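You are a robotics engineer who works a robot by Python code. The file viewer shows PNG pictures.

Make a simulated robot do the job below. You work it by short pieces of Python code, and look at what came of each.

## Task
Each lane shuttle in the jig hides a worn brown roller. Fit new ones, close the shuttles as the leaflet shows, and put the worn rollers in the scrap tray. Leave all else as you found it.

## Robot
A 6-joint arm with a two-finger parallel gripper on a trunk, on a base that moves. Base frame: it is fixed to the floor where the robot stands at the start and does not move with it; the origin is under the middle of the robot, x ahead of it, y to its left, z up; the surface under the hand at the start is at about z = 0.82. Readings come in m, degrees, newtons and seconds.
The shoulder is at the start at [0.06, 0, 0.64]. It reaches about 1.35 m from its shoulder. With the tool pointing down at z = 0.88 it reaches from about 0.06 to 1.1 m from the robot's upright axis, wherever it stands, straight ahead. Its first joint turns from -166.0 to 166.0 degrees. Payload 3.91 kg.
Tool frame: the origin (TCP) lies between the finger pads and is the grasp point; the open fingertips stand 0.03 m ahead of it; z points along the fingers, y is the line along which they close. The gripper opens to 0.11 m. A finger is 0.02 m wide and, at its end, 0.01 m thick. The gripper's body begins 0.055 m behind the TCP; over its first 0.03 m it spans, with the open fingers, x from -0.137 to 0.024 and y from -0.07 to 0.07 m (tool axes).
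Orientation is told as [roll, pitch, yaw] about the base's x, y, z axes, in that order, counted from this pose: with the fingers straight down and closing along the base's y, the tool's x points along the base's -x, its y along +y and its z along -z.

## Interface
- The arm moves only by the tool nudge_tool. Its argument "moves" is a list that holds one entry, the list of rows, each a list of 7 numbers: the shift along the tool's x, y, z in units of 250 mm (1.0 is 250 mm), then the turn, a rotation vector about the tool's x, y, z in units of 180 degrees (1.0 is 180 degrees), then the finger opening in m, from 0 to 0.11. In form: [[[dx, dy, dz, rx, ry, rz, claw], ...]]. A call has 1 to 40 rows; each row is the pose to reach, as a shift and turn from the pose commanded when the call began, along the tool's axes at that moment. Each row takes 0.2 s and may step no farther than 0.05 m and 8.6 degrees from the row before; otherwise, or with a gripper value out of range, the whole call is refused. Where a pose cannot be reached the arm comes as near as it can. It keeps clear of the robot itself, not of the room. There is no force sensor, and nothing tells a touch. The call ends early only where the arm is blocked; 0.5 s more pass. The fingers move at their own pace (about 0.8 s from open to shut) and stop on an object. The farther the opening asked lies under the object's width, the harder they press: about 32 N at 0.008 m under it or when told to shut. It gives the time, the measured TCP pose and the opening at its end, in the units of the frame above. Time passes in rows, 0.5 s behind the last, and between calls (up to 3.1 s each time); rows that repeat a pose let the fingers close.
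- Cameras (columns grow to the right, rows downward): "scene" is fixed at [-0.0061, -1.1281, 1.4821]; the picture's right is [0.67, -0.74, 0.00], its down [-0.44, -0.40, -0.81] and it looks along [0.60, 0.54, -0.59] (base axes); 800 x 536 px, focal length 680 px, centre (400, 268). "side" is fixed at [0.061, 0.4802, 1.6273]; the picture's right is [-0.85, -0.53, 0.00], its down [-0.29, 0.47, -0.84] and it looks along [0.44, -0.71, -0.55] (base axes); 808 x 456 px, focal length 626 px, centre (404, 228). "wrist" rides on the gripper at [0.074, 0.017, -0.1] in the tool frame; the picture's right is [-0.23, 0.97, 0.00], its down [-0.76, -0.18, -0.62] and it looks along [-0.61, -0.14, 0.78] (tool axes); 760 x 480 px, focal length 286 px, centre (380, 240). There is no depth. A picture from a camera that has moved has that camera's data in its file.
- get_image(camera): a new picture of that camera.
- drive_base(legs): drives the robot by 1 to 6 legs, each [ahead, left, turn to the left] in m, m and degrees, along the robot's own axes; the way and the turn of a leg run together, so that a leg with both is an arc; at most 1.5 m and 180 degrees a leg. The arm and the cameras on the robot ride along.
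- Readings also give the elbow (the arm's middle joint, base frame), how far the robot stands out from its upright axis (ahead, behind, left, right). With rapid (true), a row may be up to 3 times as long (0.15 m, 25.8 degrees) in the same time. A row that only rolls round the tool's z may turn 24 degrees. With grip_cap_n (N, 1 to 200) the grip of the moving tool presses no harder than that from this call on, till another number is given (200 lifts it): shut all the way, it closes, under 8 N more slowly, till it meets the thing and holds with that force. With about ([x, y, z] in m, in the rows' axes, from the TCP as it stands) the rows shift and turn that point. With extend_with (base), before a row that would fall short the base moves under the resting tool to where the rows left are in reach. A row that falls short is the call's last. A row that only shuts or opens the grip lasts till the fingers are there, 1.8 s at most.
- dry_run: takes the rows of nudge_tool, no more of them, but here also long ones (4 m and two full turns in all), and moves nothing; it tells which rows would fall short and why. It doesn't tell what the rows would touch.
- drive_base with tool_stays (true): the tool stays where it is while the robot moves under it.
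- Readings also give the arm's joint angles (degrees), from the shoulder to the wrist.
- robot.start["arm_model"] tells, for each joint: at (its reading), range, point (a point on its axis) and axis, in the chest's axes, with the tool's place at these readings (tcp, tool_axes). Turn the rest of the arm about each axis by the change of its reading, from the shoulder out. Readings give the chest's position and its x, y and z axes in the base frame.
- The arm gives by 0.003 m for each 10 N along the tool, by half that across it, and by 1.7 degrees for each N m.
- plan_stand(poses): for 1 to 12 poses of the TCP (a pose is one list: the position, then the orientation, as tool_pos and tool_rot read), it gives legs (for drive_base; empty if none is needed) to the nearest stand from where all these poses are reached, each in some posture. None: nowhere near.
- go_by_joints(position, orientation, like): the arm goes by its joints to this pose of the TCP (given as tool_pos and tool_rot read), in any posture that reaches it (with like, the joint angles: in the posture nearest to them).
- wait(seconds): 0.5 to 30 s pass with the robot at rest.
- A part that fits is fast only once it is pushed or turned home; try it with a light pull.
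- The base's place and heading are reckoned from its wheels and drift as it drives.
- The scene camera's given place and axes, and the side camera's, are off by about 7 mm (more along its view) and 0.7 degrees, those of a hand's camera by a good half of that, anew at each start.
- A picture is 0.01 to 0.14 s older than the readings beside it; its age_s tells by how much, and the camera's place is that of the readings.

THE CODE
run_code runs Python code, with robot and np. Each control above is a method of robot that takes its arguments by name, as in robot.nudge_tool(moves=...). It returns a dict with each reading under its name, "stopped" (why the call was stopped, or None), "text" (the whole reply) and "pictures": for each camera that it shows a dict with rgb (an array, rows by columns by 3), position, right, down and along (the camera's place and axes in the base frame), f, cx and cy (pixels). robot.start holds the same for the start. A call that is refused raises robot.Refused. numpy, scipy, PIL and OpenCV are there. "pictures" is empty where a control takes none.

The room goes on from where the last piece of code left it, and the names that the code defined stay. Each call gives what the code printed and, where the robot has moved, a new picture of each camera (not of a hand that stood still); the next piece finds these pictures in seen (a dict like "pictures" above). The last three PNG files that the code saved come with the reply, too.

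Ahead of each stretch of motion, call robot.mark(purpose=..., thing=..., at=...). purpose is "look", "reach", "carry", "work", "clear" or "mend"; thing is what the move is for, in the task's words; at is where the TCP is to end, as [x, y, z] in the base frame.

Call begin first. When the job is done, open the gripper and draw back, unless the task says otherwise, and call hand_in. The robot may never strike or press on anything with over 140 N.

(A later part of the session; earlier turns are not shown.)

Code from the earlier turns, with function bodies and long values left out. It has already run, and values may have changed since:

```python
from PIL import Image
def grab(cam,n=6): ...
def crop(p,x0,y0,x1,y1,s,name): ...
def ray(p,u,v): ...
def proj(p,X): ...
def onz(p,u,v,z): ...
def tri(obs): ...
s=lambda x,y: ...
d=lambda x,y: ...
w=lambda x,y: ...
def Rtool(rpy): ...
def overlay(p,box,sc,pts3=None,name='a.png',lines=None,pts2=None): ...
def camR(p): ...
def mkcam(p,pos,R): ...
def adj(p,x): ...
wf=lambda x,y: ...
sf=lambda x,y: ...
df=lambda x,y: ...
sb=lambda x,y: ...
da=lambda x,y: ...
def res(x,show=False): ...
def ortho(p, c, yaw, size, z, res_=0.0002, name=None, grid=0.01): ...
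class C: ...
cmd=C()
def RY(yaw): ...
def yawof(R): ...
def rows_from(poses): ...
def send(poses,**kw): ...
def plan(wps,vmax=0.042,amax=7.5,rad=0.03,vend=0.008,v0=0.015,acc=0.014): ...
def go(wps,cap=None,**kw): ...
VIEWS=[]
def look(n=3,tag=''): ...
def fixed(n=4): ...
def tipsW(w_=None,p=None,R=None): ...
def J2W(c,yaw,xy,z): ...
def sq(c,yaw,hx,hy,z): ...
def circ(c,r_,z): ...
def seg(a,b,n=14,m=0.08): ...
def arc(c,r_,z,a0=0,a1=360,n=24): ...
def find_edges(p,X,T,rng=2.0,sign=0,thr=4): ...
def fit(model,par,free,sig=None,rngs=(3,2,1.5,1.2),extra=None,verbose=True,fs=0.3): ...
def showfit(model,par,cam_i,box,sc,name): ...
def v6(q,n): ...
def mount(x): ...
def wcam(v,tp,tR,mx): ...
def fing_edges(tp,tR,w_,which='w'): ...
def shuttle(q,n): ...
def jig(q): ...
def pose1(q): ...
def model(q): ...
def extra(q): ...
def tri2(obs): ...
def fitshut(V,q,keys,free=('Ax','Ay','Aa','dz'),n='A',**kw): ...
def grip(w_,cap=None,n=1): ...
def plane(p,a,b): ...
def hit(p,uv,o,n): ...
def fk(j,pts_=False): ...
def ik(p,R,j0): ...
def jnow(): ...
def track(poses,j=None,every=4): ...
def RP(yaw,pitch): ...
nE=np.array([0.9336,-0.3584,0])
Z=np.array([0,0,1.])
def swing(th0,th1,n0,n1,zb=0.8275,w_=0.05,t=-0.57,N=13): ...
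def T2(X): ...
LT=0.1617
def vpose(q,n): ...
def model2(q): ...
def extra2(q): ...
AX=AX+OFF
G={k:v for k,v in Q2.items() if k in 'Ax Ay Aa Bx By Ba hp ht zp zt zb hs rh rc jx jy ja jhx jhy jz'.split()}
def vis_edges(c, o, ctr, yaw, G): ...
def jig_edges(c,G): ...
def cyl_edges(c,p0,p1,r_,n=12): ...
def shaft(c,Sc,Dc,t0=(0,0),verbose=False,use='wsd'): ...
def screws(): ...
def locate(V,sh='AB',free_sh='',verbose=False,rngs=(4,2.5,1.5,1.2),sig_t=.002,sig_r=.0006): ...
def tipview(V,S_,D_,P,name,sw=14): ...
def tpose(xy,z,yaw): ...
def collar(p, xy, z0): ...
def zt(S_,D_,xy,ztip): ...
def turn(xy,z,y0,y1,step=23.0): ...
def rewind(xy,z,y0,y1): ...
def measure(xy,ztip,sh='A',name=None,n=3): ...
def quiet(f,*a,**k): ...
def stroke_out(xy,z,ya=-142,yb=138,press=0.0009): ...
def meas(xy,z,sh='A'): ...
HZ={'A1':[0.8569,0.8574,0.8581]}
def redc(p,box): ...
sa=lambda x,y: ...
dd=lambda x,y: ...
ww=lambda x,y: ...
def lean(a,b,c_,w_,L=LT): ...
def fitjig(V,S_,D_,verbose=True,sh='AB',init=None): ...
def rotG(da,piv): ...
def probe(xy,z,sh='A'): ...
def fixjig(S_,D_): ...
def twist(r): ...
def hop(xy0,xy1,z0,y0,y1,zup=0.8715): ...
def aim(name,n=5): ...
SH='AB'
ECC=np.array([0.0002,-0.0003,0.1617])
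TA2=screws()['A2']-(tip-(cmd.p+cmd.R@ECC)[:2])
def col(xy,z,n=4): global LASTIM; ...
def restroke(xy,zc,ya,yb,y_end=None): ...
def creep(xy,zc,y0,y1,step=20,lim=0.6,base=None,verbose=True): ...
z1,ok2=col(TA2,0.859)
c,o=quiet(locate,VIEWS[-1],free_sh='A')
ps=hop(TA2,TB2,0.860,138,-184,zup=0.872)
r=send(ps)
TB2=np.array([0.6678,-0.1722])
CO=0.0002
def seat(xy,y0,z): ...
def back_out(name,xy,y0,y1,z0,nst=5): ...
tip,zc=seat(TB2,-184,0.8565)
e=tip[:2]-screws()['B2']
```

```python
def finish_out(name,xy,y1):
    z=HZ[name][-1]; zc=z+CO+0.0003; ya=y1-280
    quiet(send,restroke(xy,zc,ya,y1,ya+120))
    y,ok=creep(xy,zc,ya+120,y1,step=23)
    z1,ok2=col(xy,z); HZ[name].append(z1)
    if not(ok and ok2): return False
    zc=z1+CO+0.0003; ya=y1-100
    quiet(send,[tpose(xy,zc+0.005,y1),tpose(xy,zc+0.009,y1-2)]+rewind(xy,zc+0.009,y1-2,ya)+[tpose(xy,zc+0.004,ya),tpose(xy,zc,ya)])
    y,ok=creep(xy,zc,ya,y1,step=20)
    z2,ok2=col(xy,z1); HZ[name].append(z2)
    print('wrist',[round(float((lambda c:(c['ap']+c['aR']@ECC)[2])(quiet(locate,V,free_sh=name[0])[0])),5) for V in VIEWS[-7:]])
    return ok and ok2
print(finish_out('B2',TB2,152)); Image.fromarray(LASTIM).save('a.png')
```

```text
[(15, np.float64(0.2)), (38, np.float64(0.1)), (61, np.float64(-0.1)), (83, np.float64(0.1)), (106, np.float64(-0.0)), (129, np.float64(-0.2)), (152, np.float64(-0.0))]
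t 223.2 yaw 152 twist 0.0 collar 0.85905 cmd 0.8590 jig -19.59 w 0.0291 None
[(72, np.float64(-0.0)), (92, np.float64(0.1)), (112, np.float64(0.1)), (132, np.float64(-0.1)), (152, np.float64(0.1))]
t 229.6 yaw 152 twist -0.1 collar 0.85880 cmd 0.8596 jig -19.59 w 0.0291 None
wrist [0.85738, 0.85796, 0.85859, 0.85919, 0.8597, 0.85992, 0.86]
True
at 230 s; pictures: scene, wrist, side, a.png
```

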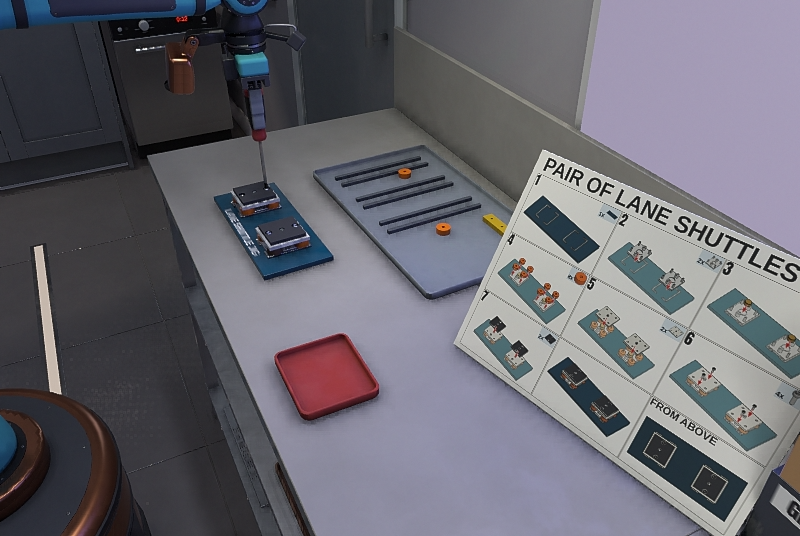

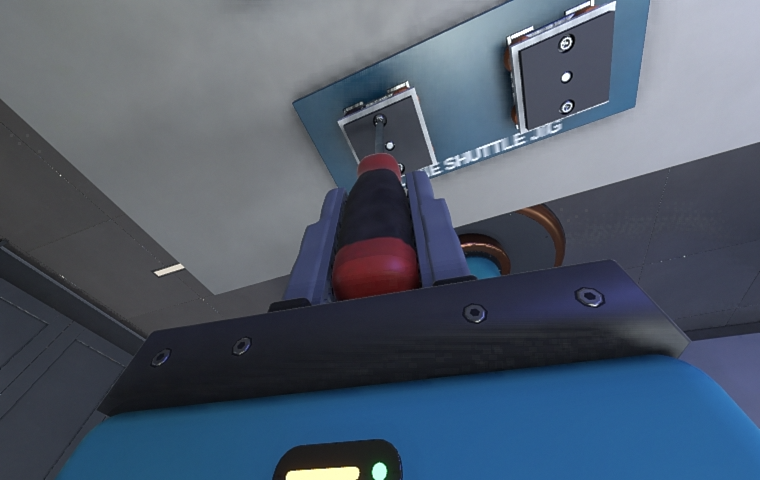

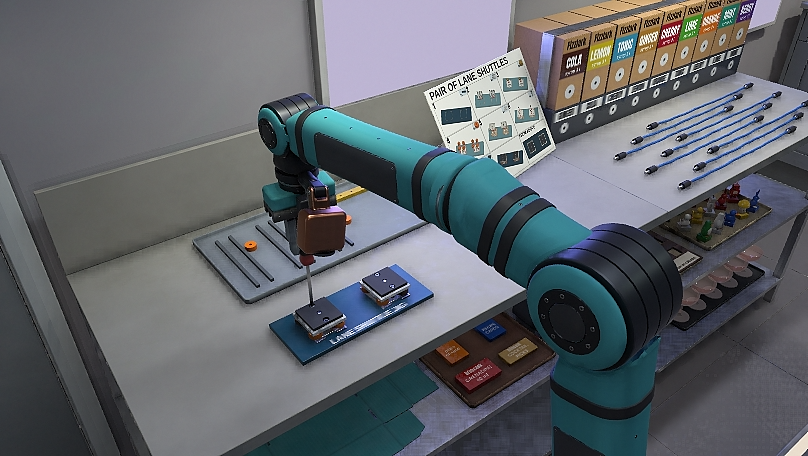

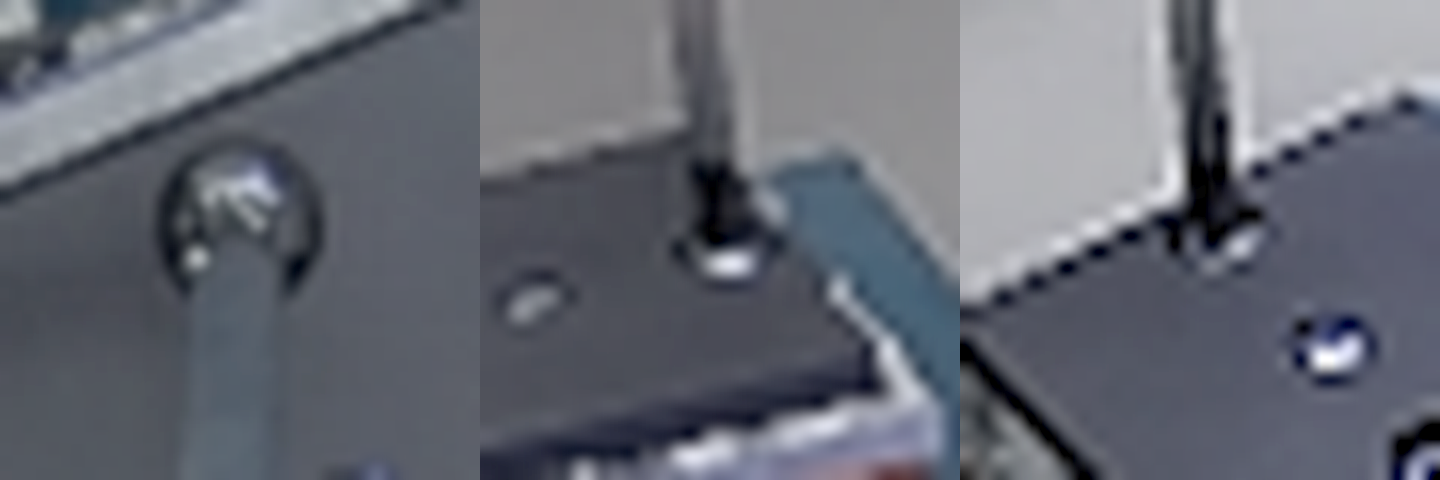

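```python
TB1=screws()['B1']+np.array([0.0005,0.001])
robot.mark(purpose='work',thing='front screw of the left shuttle, unscrew',at=[*TB1,0.856+LT])
r=send(hop(TB2,TB1,0.8596,152,-184,zup=0.872))
TB1,so,V=aim('B1'); print(TB1)
```

```text
t 234.0 cmd [ 0.6229 -0.1574  1.0337] [  0.   0. 176.] err mm [0.5 0.5 0.2] rot [0.0, 0.1, 176.4] w 0.0291 stopped None
located: tool-cmd mm [-0.71 -0.79 -0.33] deg [-0.02  0.01  0.33] n 259 {'B': [0.6451, -0.1655, -19.3849]}
shaft in tool mm 0.23 -0.11 r [np.float64(2.93), np.float64(2.96), np.float64(2.95)] tip [ 0.6224 -0.1582  0.8717]
B1 screw [ 0.6227 -0.1577] tip-screw mm [-0.32 -0.45] tip-cmd [-0.71 -1.03] collar [0.8715 0.8695] cmd z 0.872
[ 0.6234 -0.1567]
at 234 s; pictures: scene, wrist, side, a.png
```

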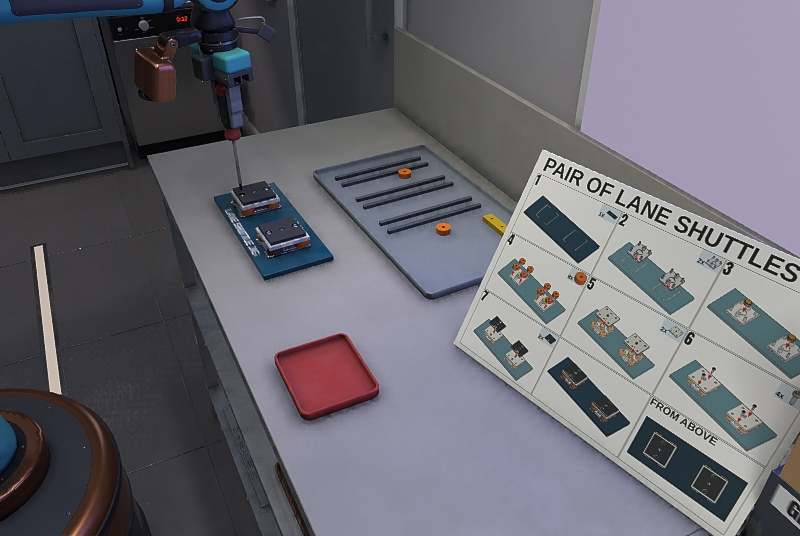

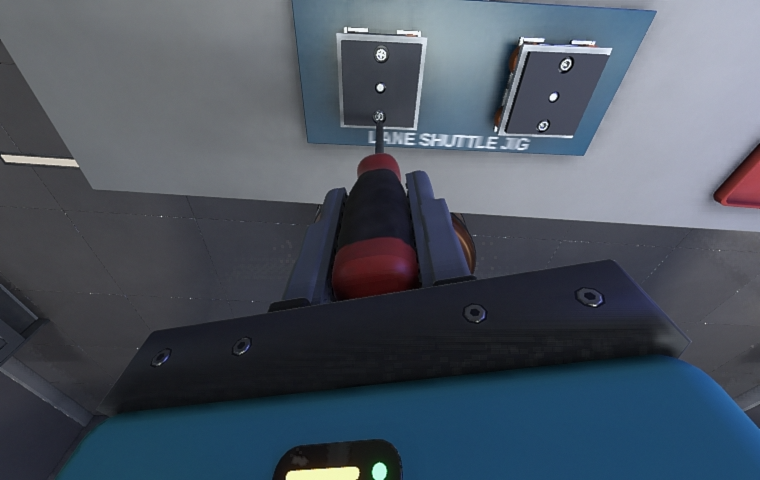

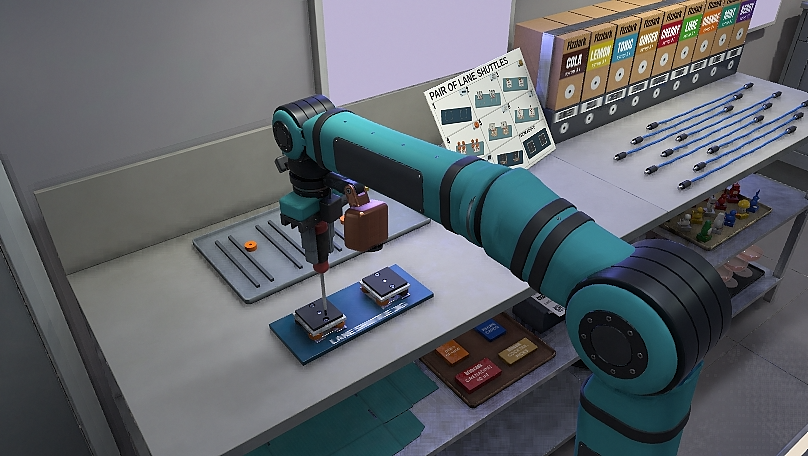

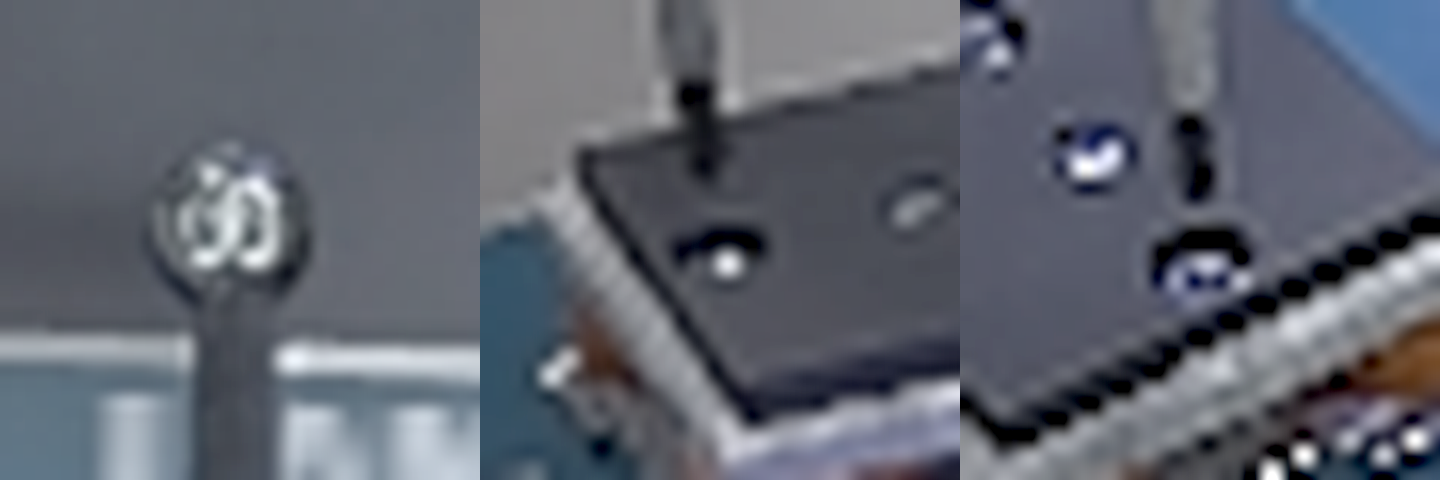

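```python
TB1=np.array([0.6233,-0.1569])
quiet(send,[tpose(TB1,0.867,-184),tpose(TB1,0.8625,-184),tpose(TB1,0.8590,-184),tpose(TB1,0.8565,-184)]+turn(TB1,0.8563,-184,152))
z,ok=col(TB1,0.8565); HZ['B1']=[z]; ok=ok and z<0.8577
for i in range(4):
    if not ok: break
    quiet(send,restroke(TB1,z+CO+0.0003,-128,152)); z1,ok=col(TB1,z); HZ['B1'].append(z1); ok=ok and 0.0002<z1-z<0.001; z=z1
if ok:
    zc=z+CO+0.0003
    quiet(send,restroke(TB1,zc,-128,152,-8)); y,ok=creep(TB1,zc,-8,152,step=23); z1,ok2=col(TB1,z); HZ['B1'].append(z1)
print('wrist',[round(float((lambda c:(c['ap']+c['aR']@ECC)[2])(quiet(locate,V,free_sh='B')[0])),5) for V in VIEWS[-len(HZ['B1']):]])
Image.fromarray(LASTIM).save('a.png')
```

```text
t 238.6 yaw 152 twist 0.2 collar 0.85615 cmd 0.8563 jig -19.61 w 0.0291 None
t 245.1 yaw 152 twist 0.1 collar 0.85645 cmd 0.8566 jig -19.60 w 0.0291 None
t 251.6 yaw 152 twist 0.0 collar 0.85690 cmd 0.8569 jig -19.59 w 0.0291 None
t 258.2 yaw 152 twist -0.1 collar 0.85765 cmd 0.8574 jig -19.59 w 0.0291 None
t 264.8 yaw 152 twist 0.1 collar 0.85815 cmd 0.8581 jig -19.60 w 0.0291 None
[(15, np.float64(-0.0)), (38, np.float64(0.1)), (61, np.float64(0.1)), (83, np.float64(-0.1)), (106, np.float64(-0.0)), (129, np.float64(-0.1)), (152, np.float64(0.2))]
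t 275.8 yaw 152 twist -0.2 collar 0.85840 cmd 0.8586 jig -19.60 w 0.0291 None
wrist [0.85684, 0.85748, 0.85797, 0.85865, 0.85929, 0.85944]
at 276 s; pictures: scene, wrist, side, a.png
```

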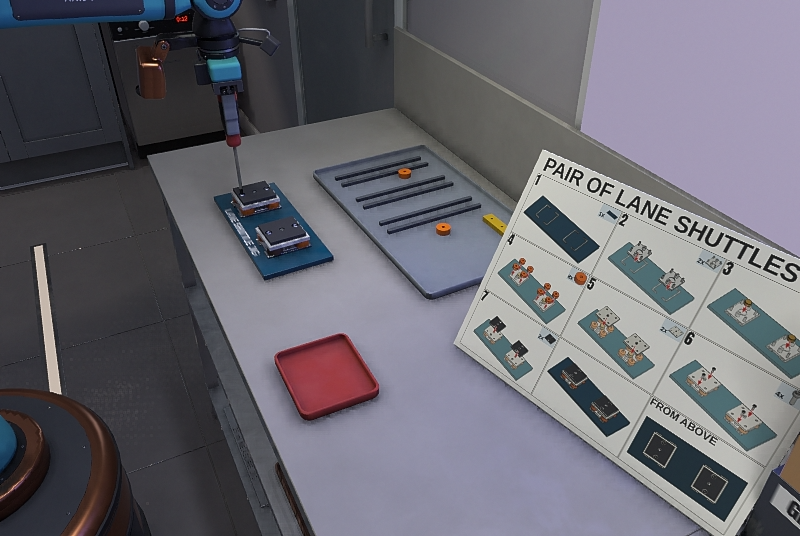

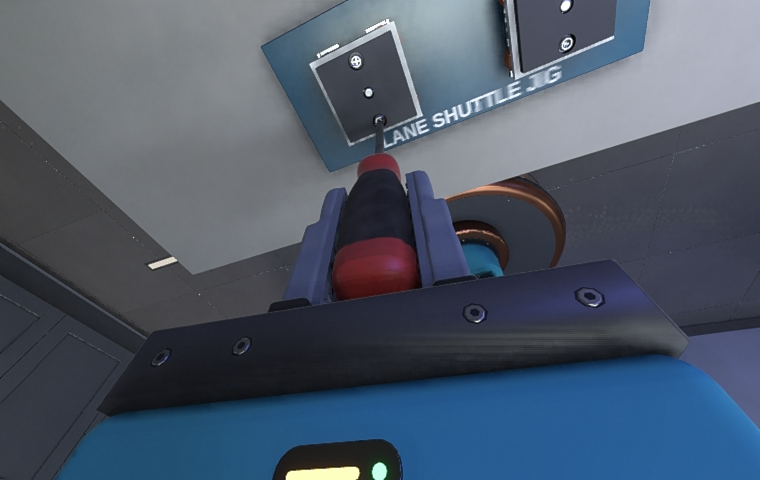

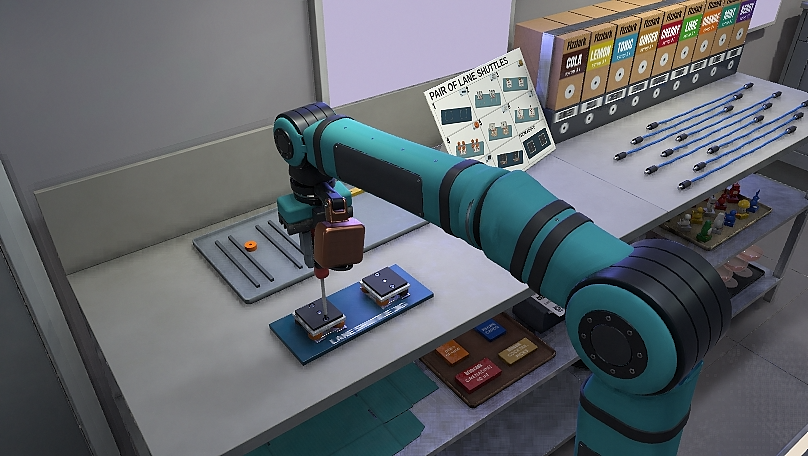

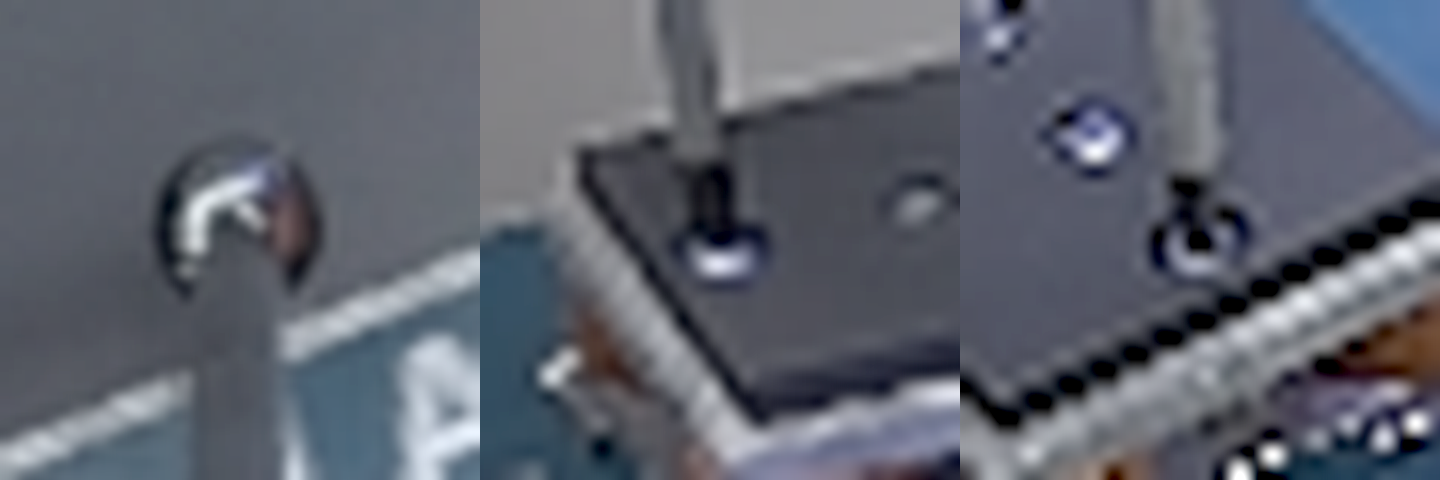

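```python
AX2=AX+0.0006*Z; AXR2=RP(-201,86.8)
robot.mark(purpose='carry',thing='screwdriver, laid at the table edge till the shuttles are closed',at=list(AX2))
ps=[tpose(TB1,0.864,152),tpose(TB1,0.875,150),tpose(TB1,0.890,145)]+rewind(TB1,0.890,145,-130)
sv=(cmd.p.copy(),cmd.R.copy(),cmd.w); cmd.p,cmd.R=ps[-1][0],ps[-1][1]
ps2=plan([([0.55,-0.31,1.065],RP(-170,3),0.0),([0.35,-0.61,1.02],RP(-198,45),0.0),(AX2+0.055*Z-0.006*nE,RP(-201,82),0.0),(AX2+0.006*Z,AXR2,0.0)],rad=0.05,amax=8,vend=0.007)
cmd.p,cmd.R,cmd.w=sv
ps+=ps2; print(len(ps)); track(ps,every=3); print([round((p+R[:,2]*LT)[2],3) for p,R,_ in ps2])
r=send(ps)
V=look(3); S_,D_=fixed(3)
L=tipsW(0.029)+[np.array([cmd.p-0.05*cmd.R[:,2],cmd.p+0.162*cmd.R[:,2]])]
overlay(S_,(220,400,480,536),5.5,None,'a.png',L)
```

```text
36
0 [ 0.623 -0.157  1.026] [  16.   -1.   96.    0.   85. -168.] dj 0 
3 [ 0.623 -0.157  1.052] [  16.   -1.   93.    0.   88. -138.] dj 23 
6 [ 0.623 -0.157  1.052] [ 16.  -1.  93.   0.  88. -69.] dj 23 
9 [ 0.624 -0.157  1.052] [16. -1. 93.  0. 88. -0.] dj 23 
12 [ 0.624 -0.157  1.052] [16. -1. 93.  0. 88. 69.] dj 23 
15 [ 0.614 -0.177  1.053] [ 18.  -1.  94.   0.  87. 117.] dj 3 
18 [ 0.571 -0.267  1.061] [ 28.  -2.  94.   2.  87. 131.] dj 4 
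21 [ 0.513 -0.365  1.057] [ 41.  -4.  97.   7.  79. 133.] dj 5 
24 [ 0.444 -0.469  1.041] [ 57.  -5. 101.  20.  67. 123.] dj 5 
27 [ 0.374 -0.573  1.025] [ 71.  -2. 103.  37.  60. 110.] dj 6 
30 [ 0.329 -0.659  0.965] [ 81.   4. 109.  69.  55.  82.] dj 13 
33 [ 0.303 -0.722  0.883] [ 85.  14. 113. 100.  65.  52.] dj 8 
35 [ 0.307 -0.726  0.842] [ 85.  18. 115. 106.  69.  45.] dj 2 
[np.float64(0.892), np.float64(0.894), np.float64(0.897), np.float64(0.9), np.float64(0.901), np.float64(0.9), np.float64(0.898), np.float64(0.896), np.float64(0.895), np.float64(0.895), np.float64(0.896), np.float64(0.898), np.float64(0.901), np.float64(0.898), np.float64(0.895), np.float64(0.886), np.float64(0.878), np.float64(0.873), np.float64(0.863), np.float64(0.843), np.float64(0.833)]
t 283.5 cmd [ 0.3066 -0.7264  0.8419] [ -0.   86.8 159. ] err mm [-0.4 -0.8  0.3] rot [-1.0, 86.8, 158.2] w 0.0291 stopped None
cam given in cmd tool frame [ 0.0733  0.0176 -0.1011] [ 0.08 -0.09  0.03]
at 284 s; pictures: scene, wrist, side, a.png
```

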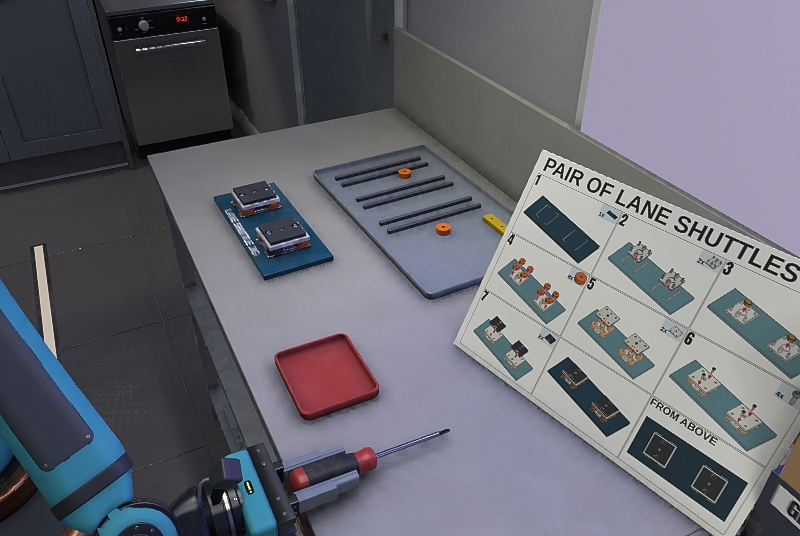

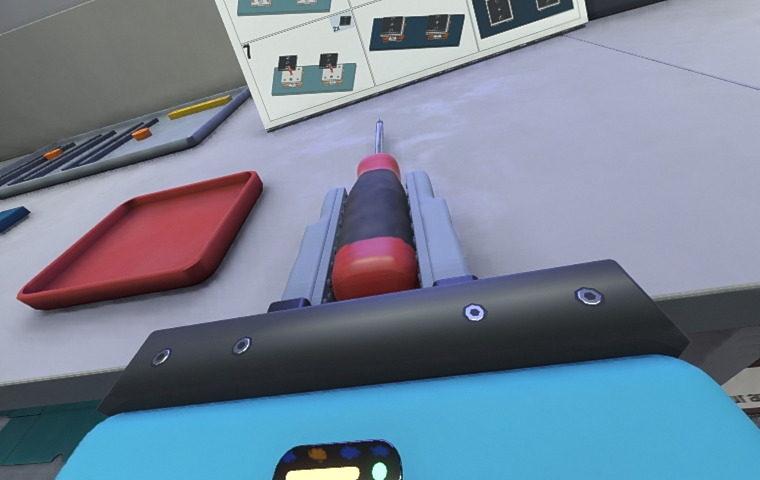

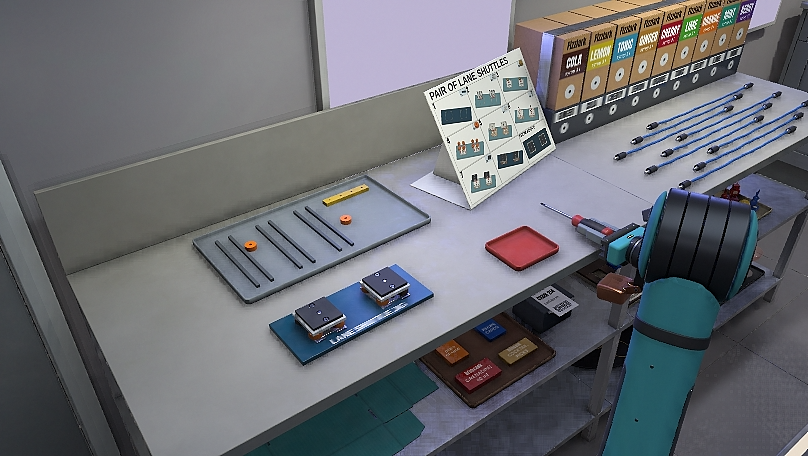

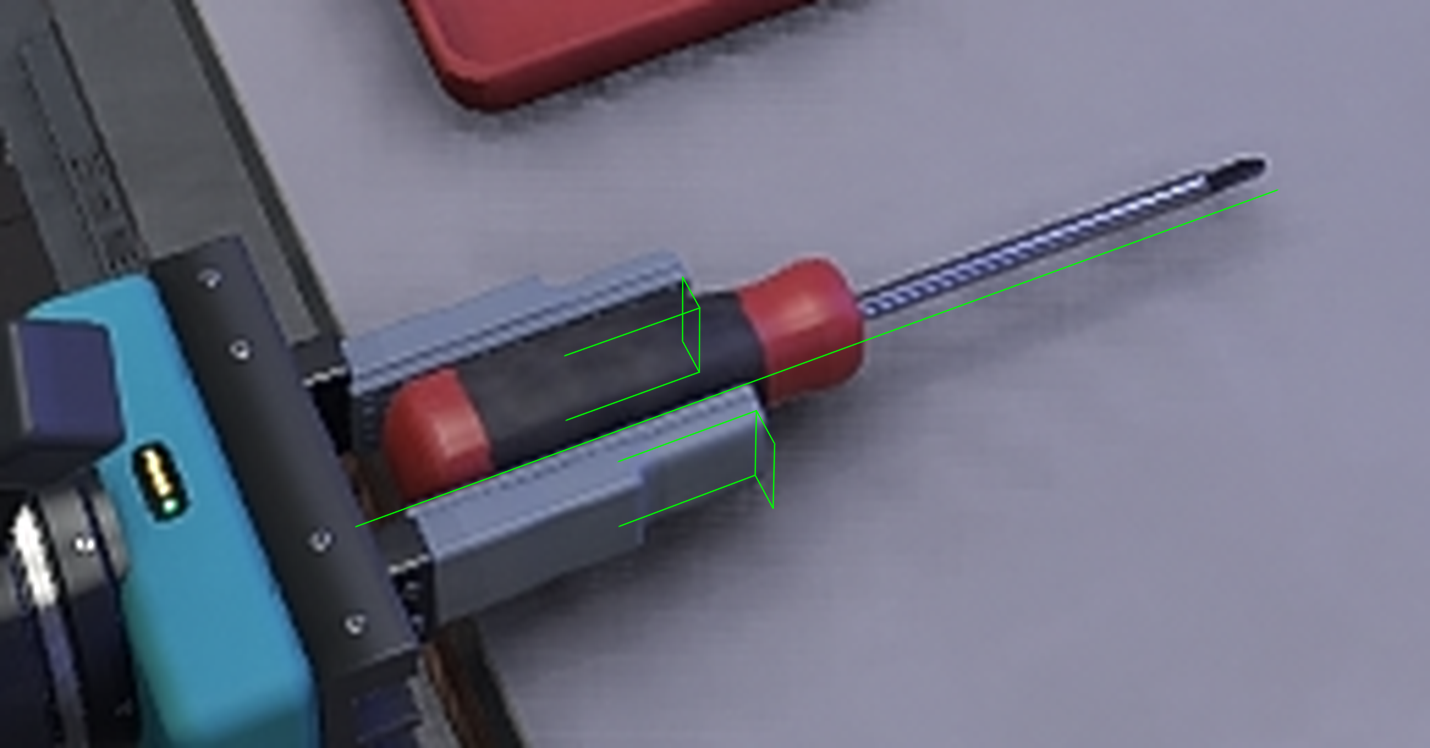

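```python
r=go([(AX2,AXR2,None,0.003)],v0=0.003,vend=0.002)
robot.mark(purpose='clear',thing='screwdriver',at=list(AX2+0.06*Z))
r=grip(0.052)
V=look(3); S_,D_=fixed(3)
crop(S_,220,400,480,536,5.5,'a.png'); crop(V,280,100,480,320,4.5,'b.png')
```

```text
t 284.5 cmd [ 0.3066 -0.7264  0.8359] [ -0.   86.8 159. ] err mm [-0.7  1.5  0.8] rot [-0.9, 86.7, 158.3] w 0.0291 stopped None
t 285.0 cmd [ 0.3066 -0.7264  0.8359] [ -0.   86.8 159. ] err mm [-0.6  1.4  0.3] rot [-1.5, 86.6, 157.7] w 0.0523 stopped None
cam given in cmd tool frame [ 0.0736  0.0163 -0.1015] [ 0.17 -0.22  0.02]
at 285 s; pictures: scene, wrist, side, a.png, b.png
```

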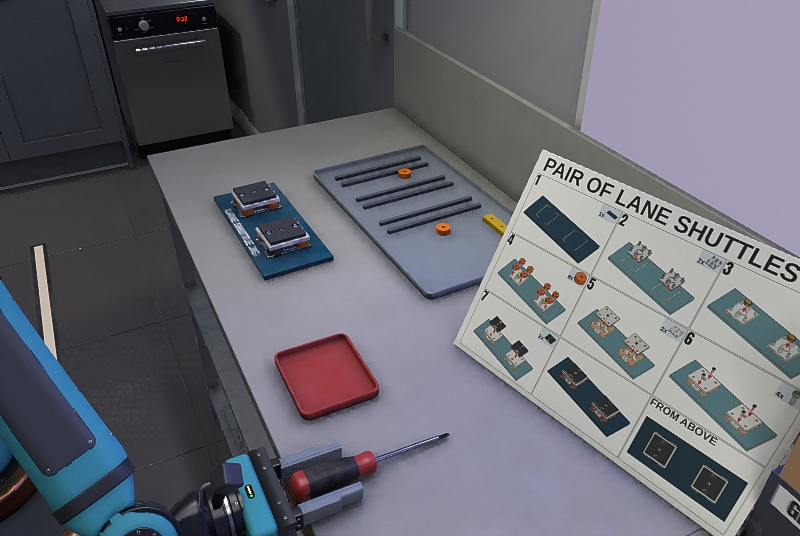

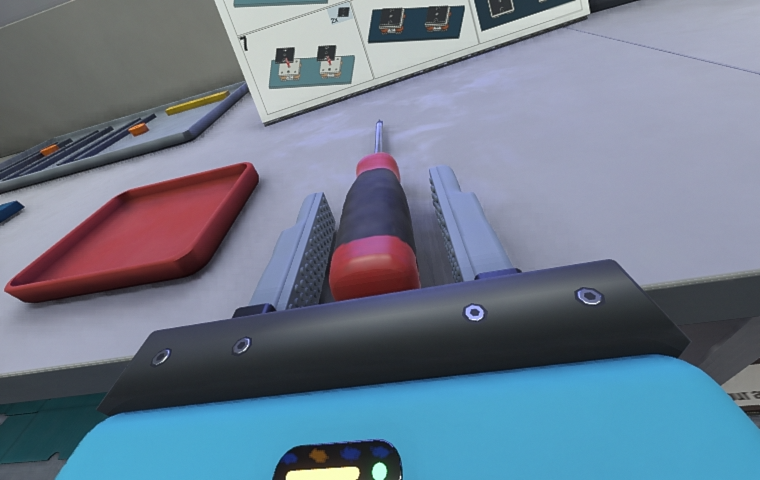

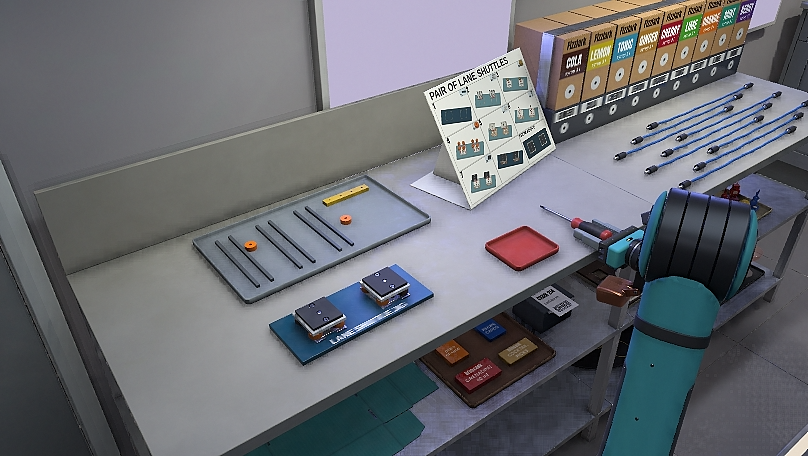

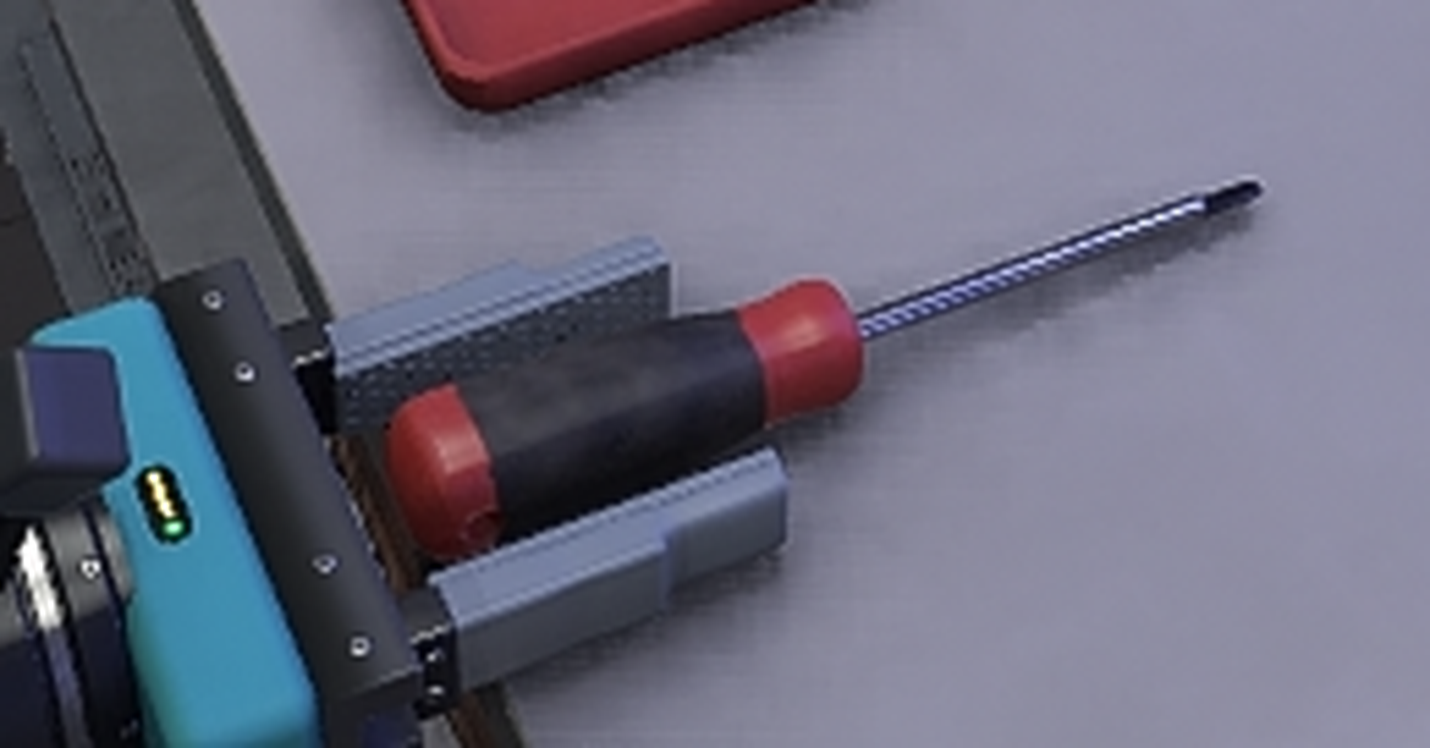

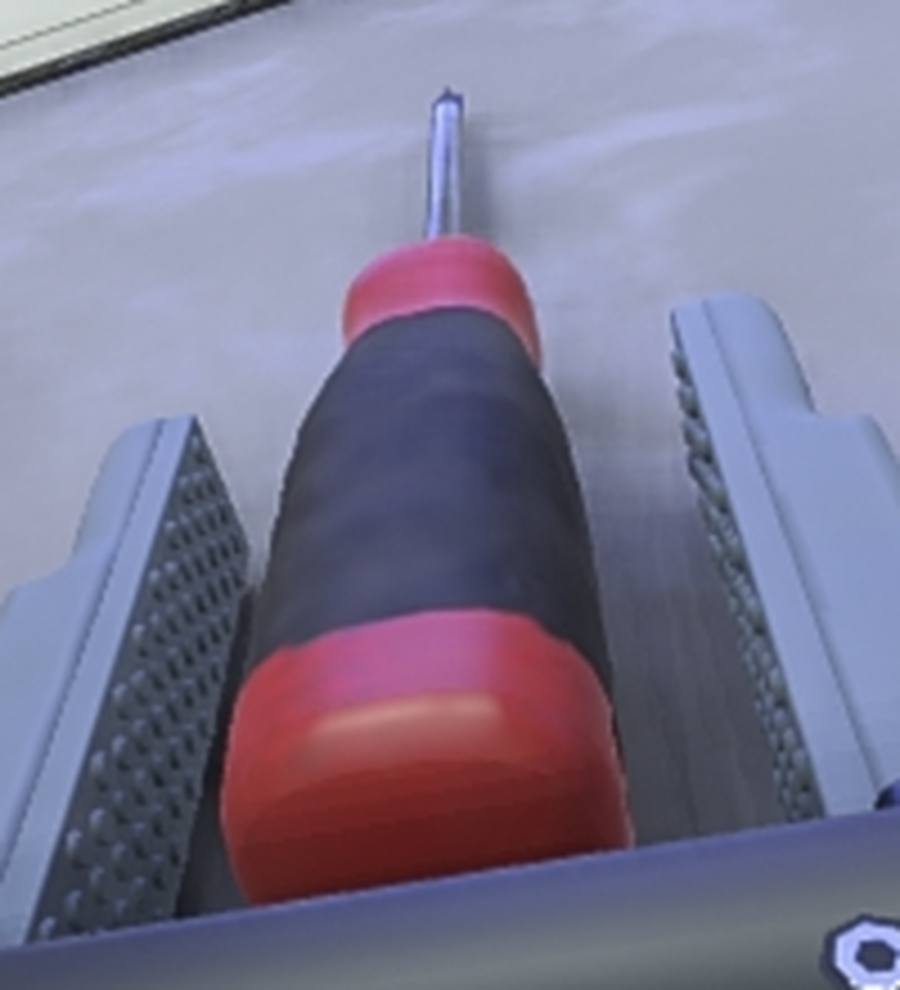

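```python
YA=G['Aa']-90; print({k:round(float(G[k]),4) for k in G})
PAc=np.array([G['Ax'],G['Ay'],0.8812])
robot.mark(purpose='reach',thing='cover of the right shuttle',at=list(PAc))
ps=plan([(AX2+0.05*Z-0.004*nE,RP(-201,80),0.056),([0.35,-0.62,0.96],RP(-185,45),0.07),([0.55,-0.36,0.96],RP(-125,5),0.088),(PAc+0.055*Z,RY(YA),0.088),(PAc+0.02*Z,RY(YA),0.088)],rad=0.04,amax=8,v0=0.01)
print(len(ps)); track(ps,every=3)
r=send(ps)
V=look(4,'over cover A')
def rel(V,n,keys=None,verbose=False,dz=True):
    """pose of a cover as this one picture shows it, taking the tool to be at its commanded pose"""
    find_edges(V,*seg([.6,-.3,.8],[.6,-.2,.8]))
    q=dict(G); q['dz']=0.; G0=dict(G)
    def m(q):
        q=dict(q)
        for k in('zp','zt','zb'): q[k]=G0[k]+q['dz']
        o=shuttle(q,n); return [(V,*e) for e in vis_edges(V,o,(G0[n+'x'],G0[n+'y']),G0[n+'a'],G0)]
    o=fit(m,q,[n+'x',n+'y',n+'a','dz'],rngs=(4,3,2,1.5,1.2),verbose=False); o['_m']=m
    print(n,'as seen',np.round([o[n+'x'],o[n+'y'],o[n+'a'],o['dz']],4),'n',sum(E[2].sum() for E in o['_E']))
    return o
o=rel(V,'A'); showfit(o['_m'],o,V,(250,70,520,280),5,'a.png')
```

```text
{'Ax': 0.5944, 'Ay': -0.3053, 'Aa': -19.0136, 'Bx': 0.645, 'By': -0.1656, 'Ba': -19.364, 'hp': 0.0314, 'ht': 0.0356, 'zp': 0.8626, 'zt': 0.856, 'zb': 0.8497, 'hs': 0.0236, 'rh': 0.0059, 'rc': 0.0043, 'jx': 0.6194, 'jy': -0.2358, 'ja': -19.5606, 'jhx': 0.0609, 'jhy': 0.148, 'jz': 0.8315}
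20
0 [ 0.305 -0.726  0.852] [ 85.  16. 115. 103.  67.  48.] dj 3 
3 [ 0.321 -0.685  0.914] [ 83.   9. 110.  78.  60.  68.] dj 10 
6 [ 0.352 -0.62   0.954] [ 76.   4. 104.  48.  64.  89.] dj 9 
9 [ 0.416 -0.534  0.96 ] [ 66.   1. 104.  34.  68.  87.] dj 5 
12 [ 0.482 -0.448  0.96 ] [ 53.   0. 103.  19.  72.  87.] dj 5 
15 [ 0.548 -0.363  0.958] [ 38.   2. 100.   5.  78.  86.] dj 5 
18 [ 0.594 -0.305  0.916] [ 30.   3. 103.   0.  74.  79.] dj 2 
19 [ 0.594 -0.305  0.901] [ 30.   3. 104.   0.  72.  79.] dj 2 
t 289.6 cmd [ 0.5944 -0.3053  0.9012] [   0.      0.   -109.01] err mm [-0.5  0.5  1.4] rot [-0.2, 0.0, -109.1] w 0.0874 stopped None
cam given in cmd tool frame [ 0.0734  0.0162 -0.099 ] [ 0.26 -0.1   0.13]
A as seen [  0.5945  -0.3066 -18.7487  -0.0012] n 81
at 290 s; pictures: scene, wrist, side, a.png
```

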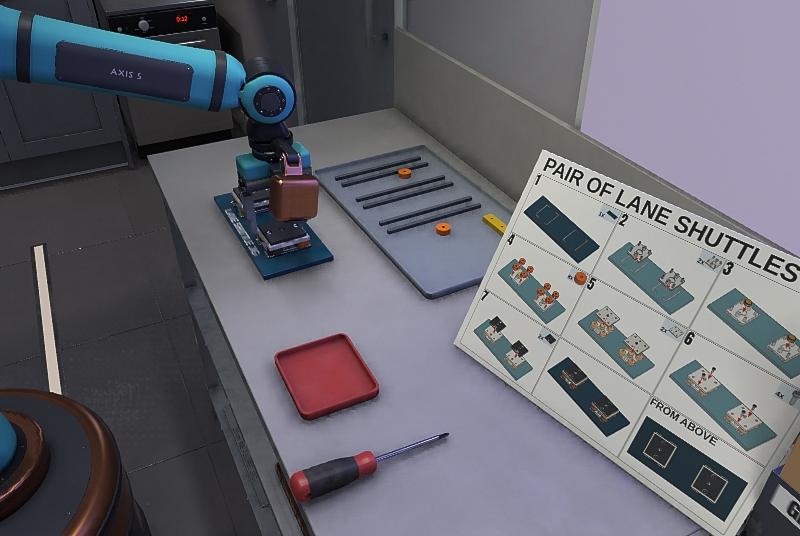

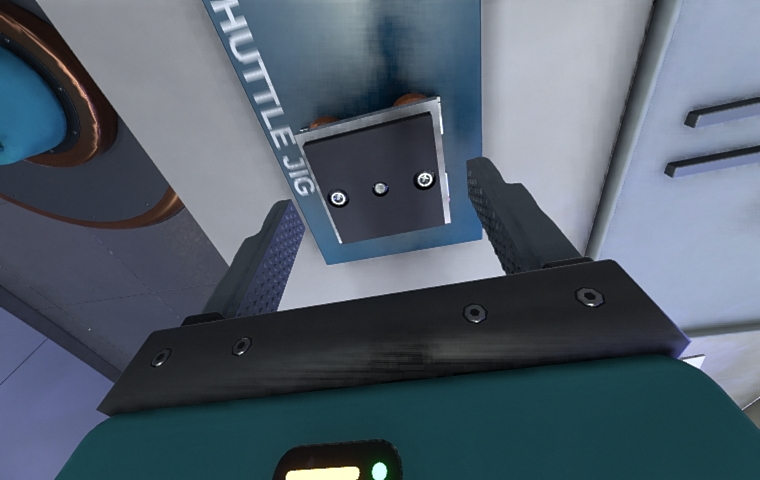

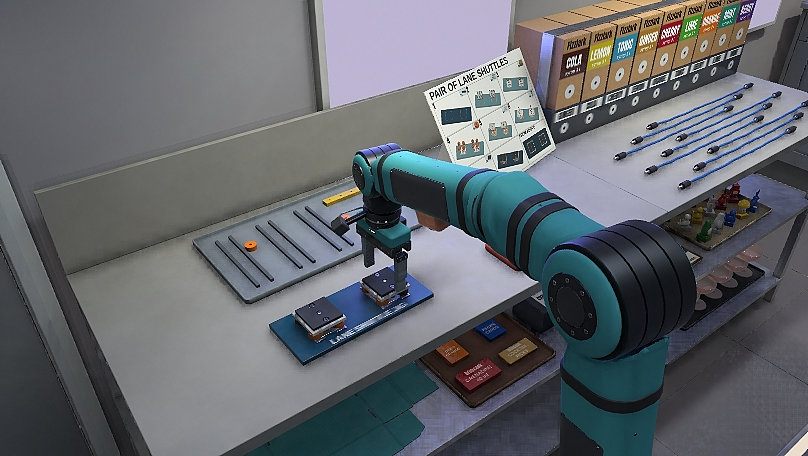

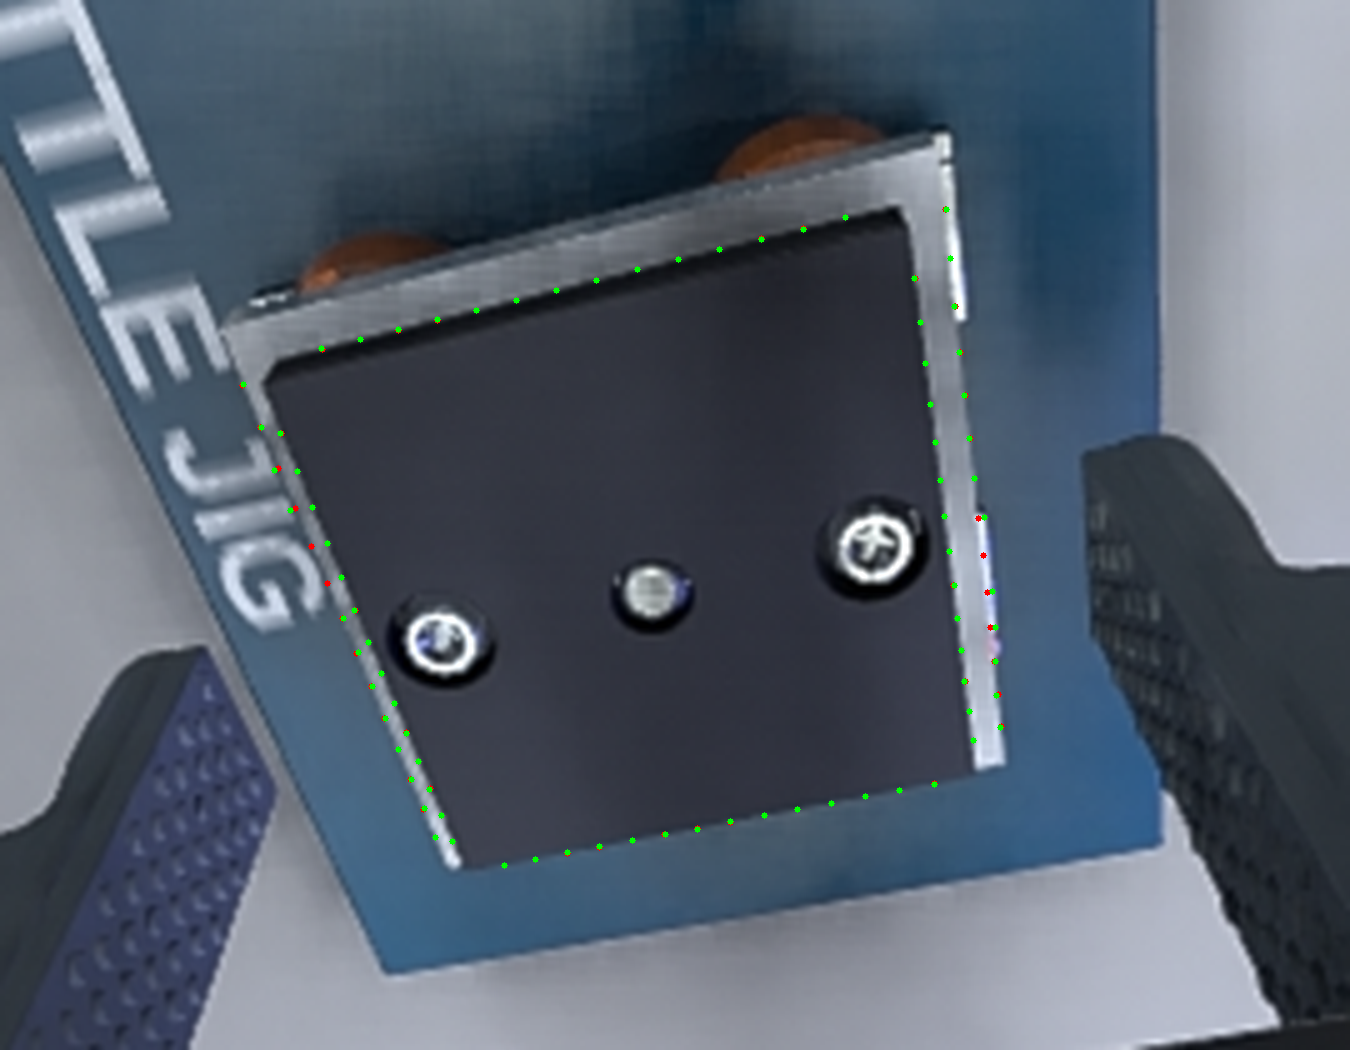

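```python
import inspect
print(cmd.p, yawof(cmd.R), cmd.w)
print(G)
```

```text
[ 0.5944 -0.3053  0.9012] [   0.        0.     -109.0136] 0.088
{'Ax': np.float64(0.5944396158534787), 'Ay': np.float64(-0.3053454246633482), 'Aa': np.float64(-19.013563766532283), 'Bx': np.float64(0.6450100978780313), 'By': np.float64(-0.16556392300735265), 'Ba': np.float64(-19.363978535513056), 'hp': np.float64(0.03141729459200187), 'ht': np.float64(0.035601695473592404), 'zp': np.float64(0.8625507100002622), 'zt': np.float64(0.8560473239950914), 'zb': np.float64(0.8496964643427595), 'hs': np.float64(0.02360816650419096), 'rh': np.float64(0.005865498185542898), 'rc': 0.0043, 'jx': np.float64(0.6193669487025026), 'jy': np.float64(-0.23576215402592038), 'ja': np.float64(-19.560569511901335), 'jhx': np.float64(0.060868119196059015), 'jhy': np.float64(0.147959477855656), 'jz': np.float64(0.8315333011634746)}
at 290 s; pictures: none, as the robot has not moved
```

```python
V=look(3,'hoverA')
S_,D_=fixed()
Image.fromarray(V['rgb']).resize((1520,960),Image.LANCZOS).save('a.png')
Image.fromarray(S_['rgb']).resize((1600,1072),Image.LANCZOS).save('b.png')
Image.fromarray(D_['rgb']).resize((1616,912),Image.LANCZOS).save('c.png')
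```

```text
cam given in cmd tool frame [ 0.0734  0.0162 -0.099 ] [ 0.26 -0.1   0.13]
at 290 s; pictures: a.png, b.png, c.png
```

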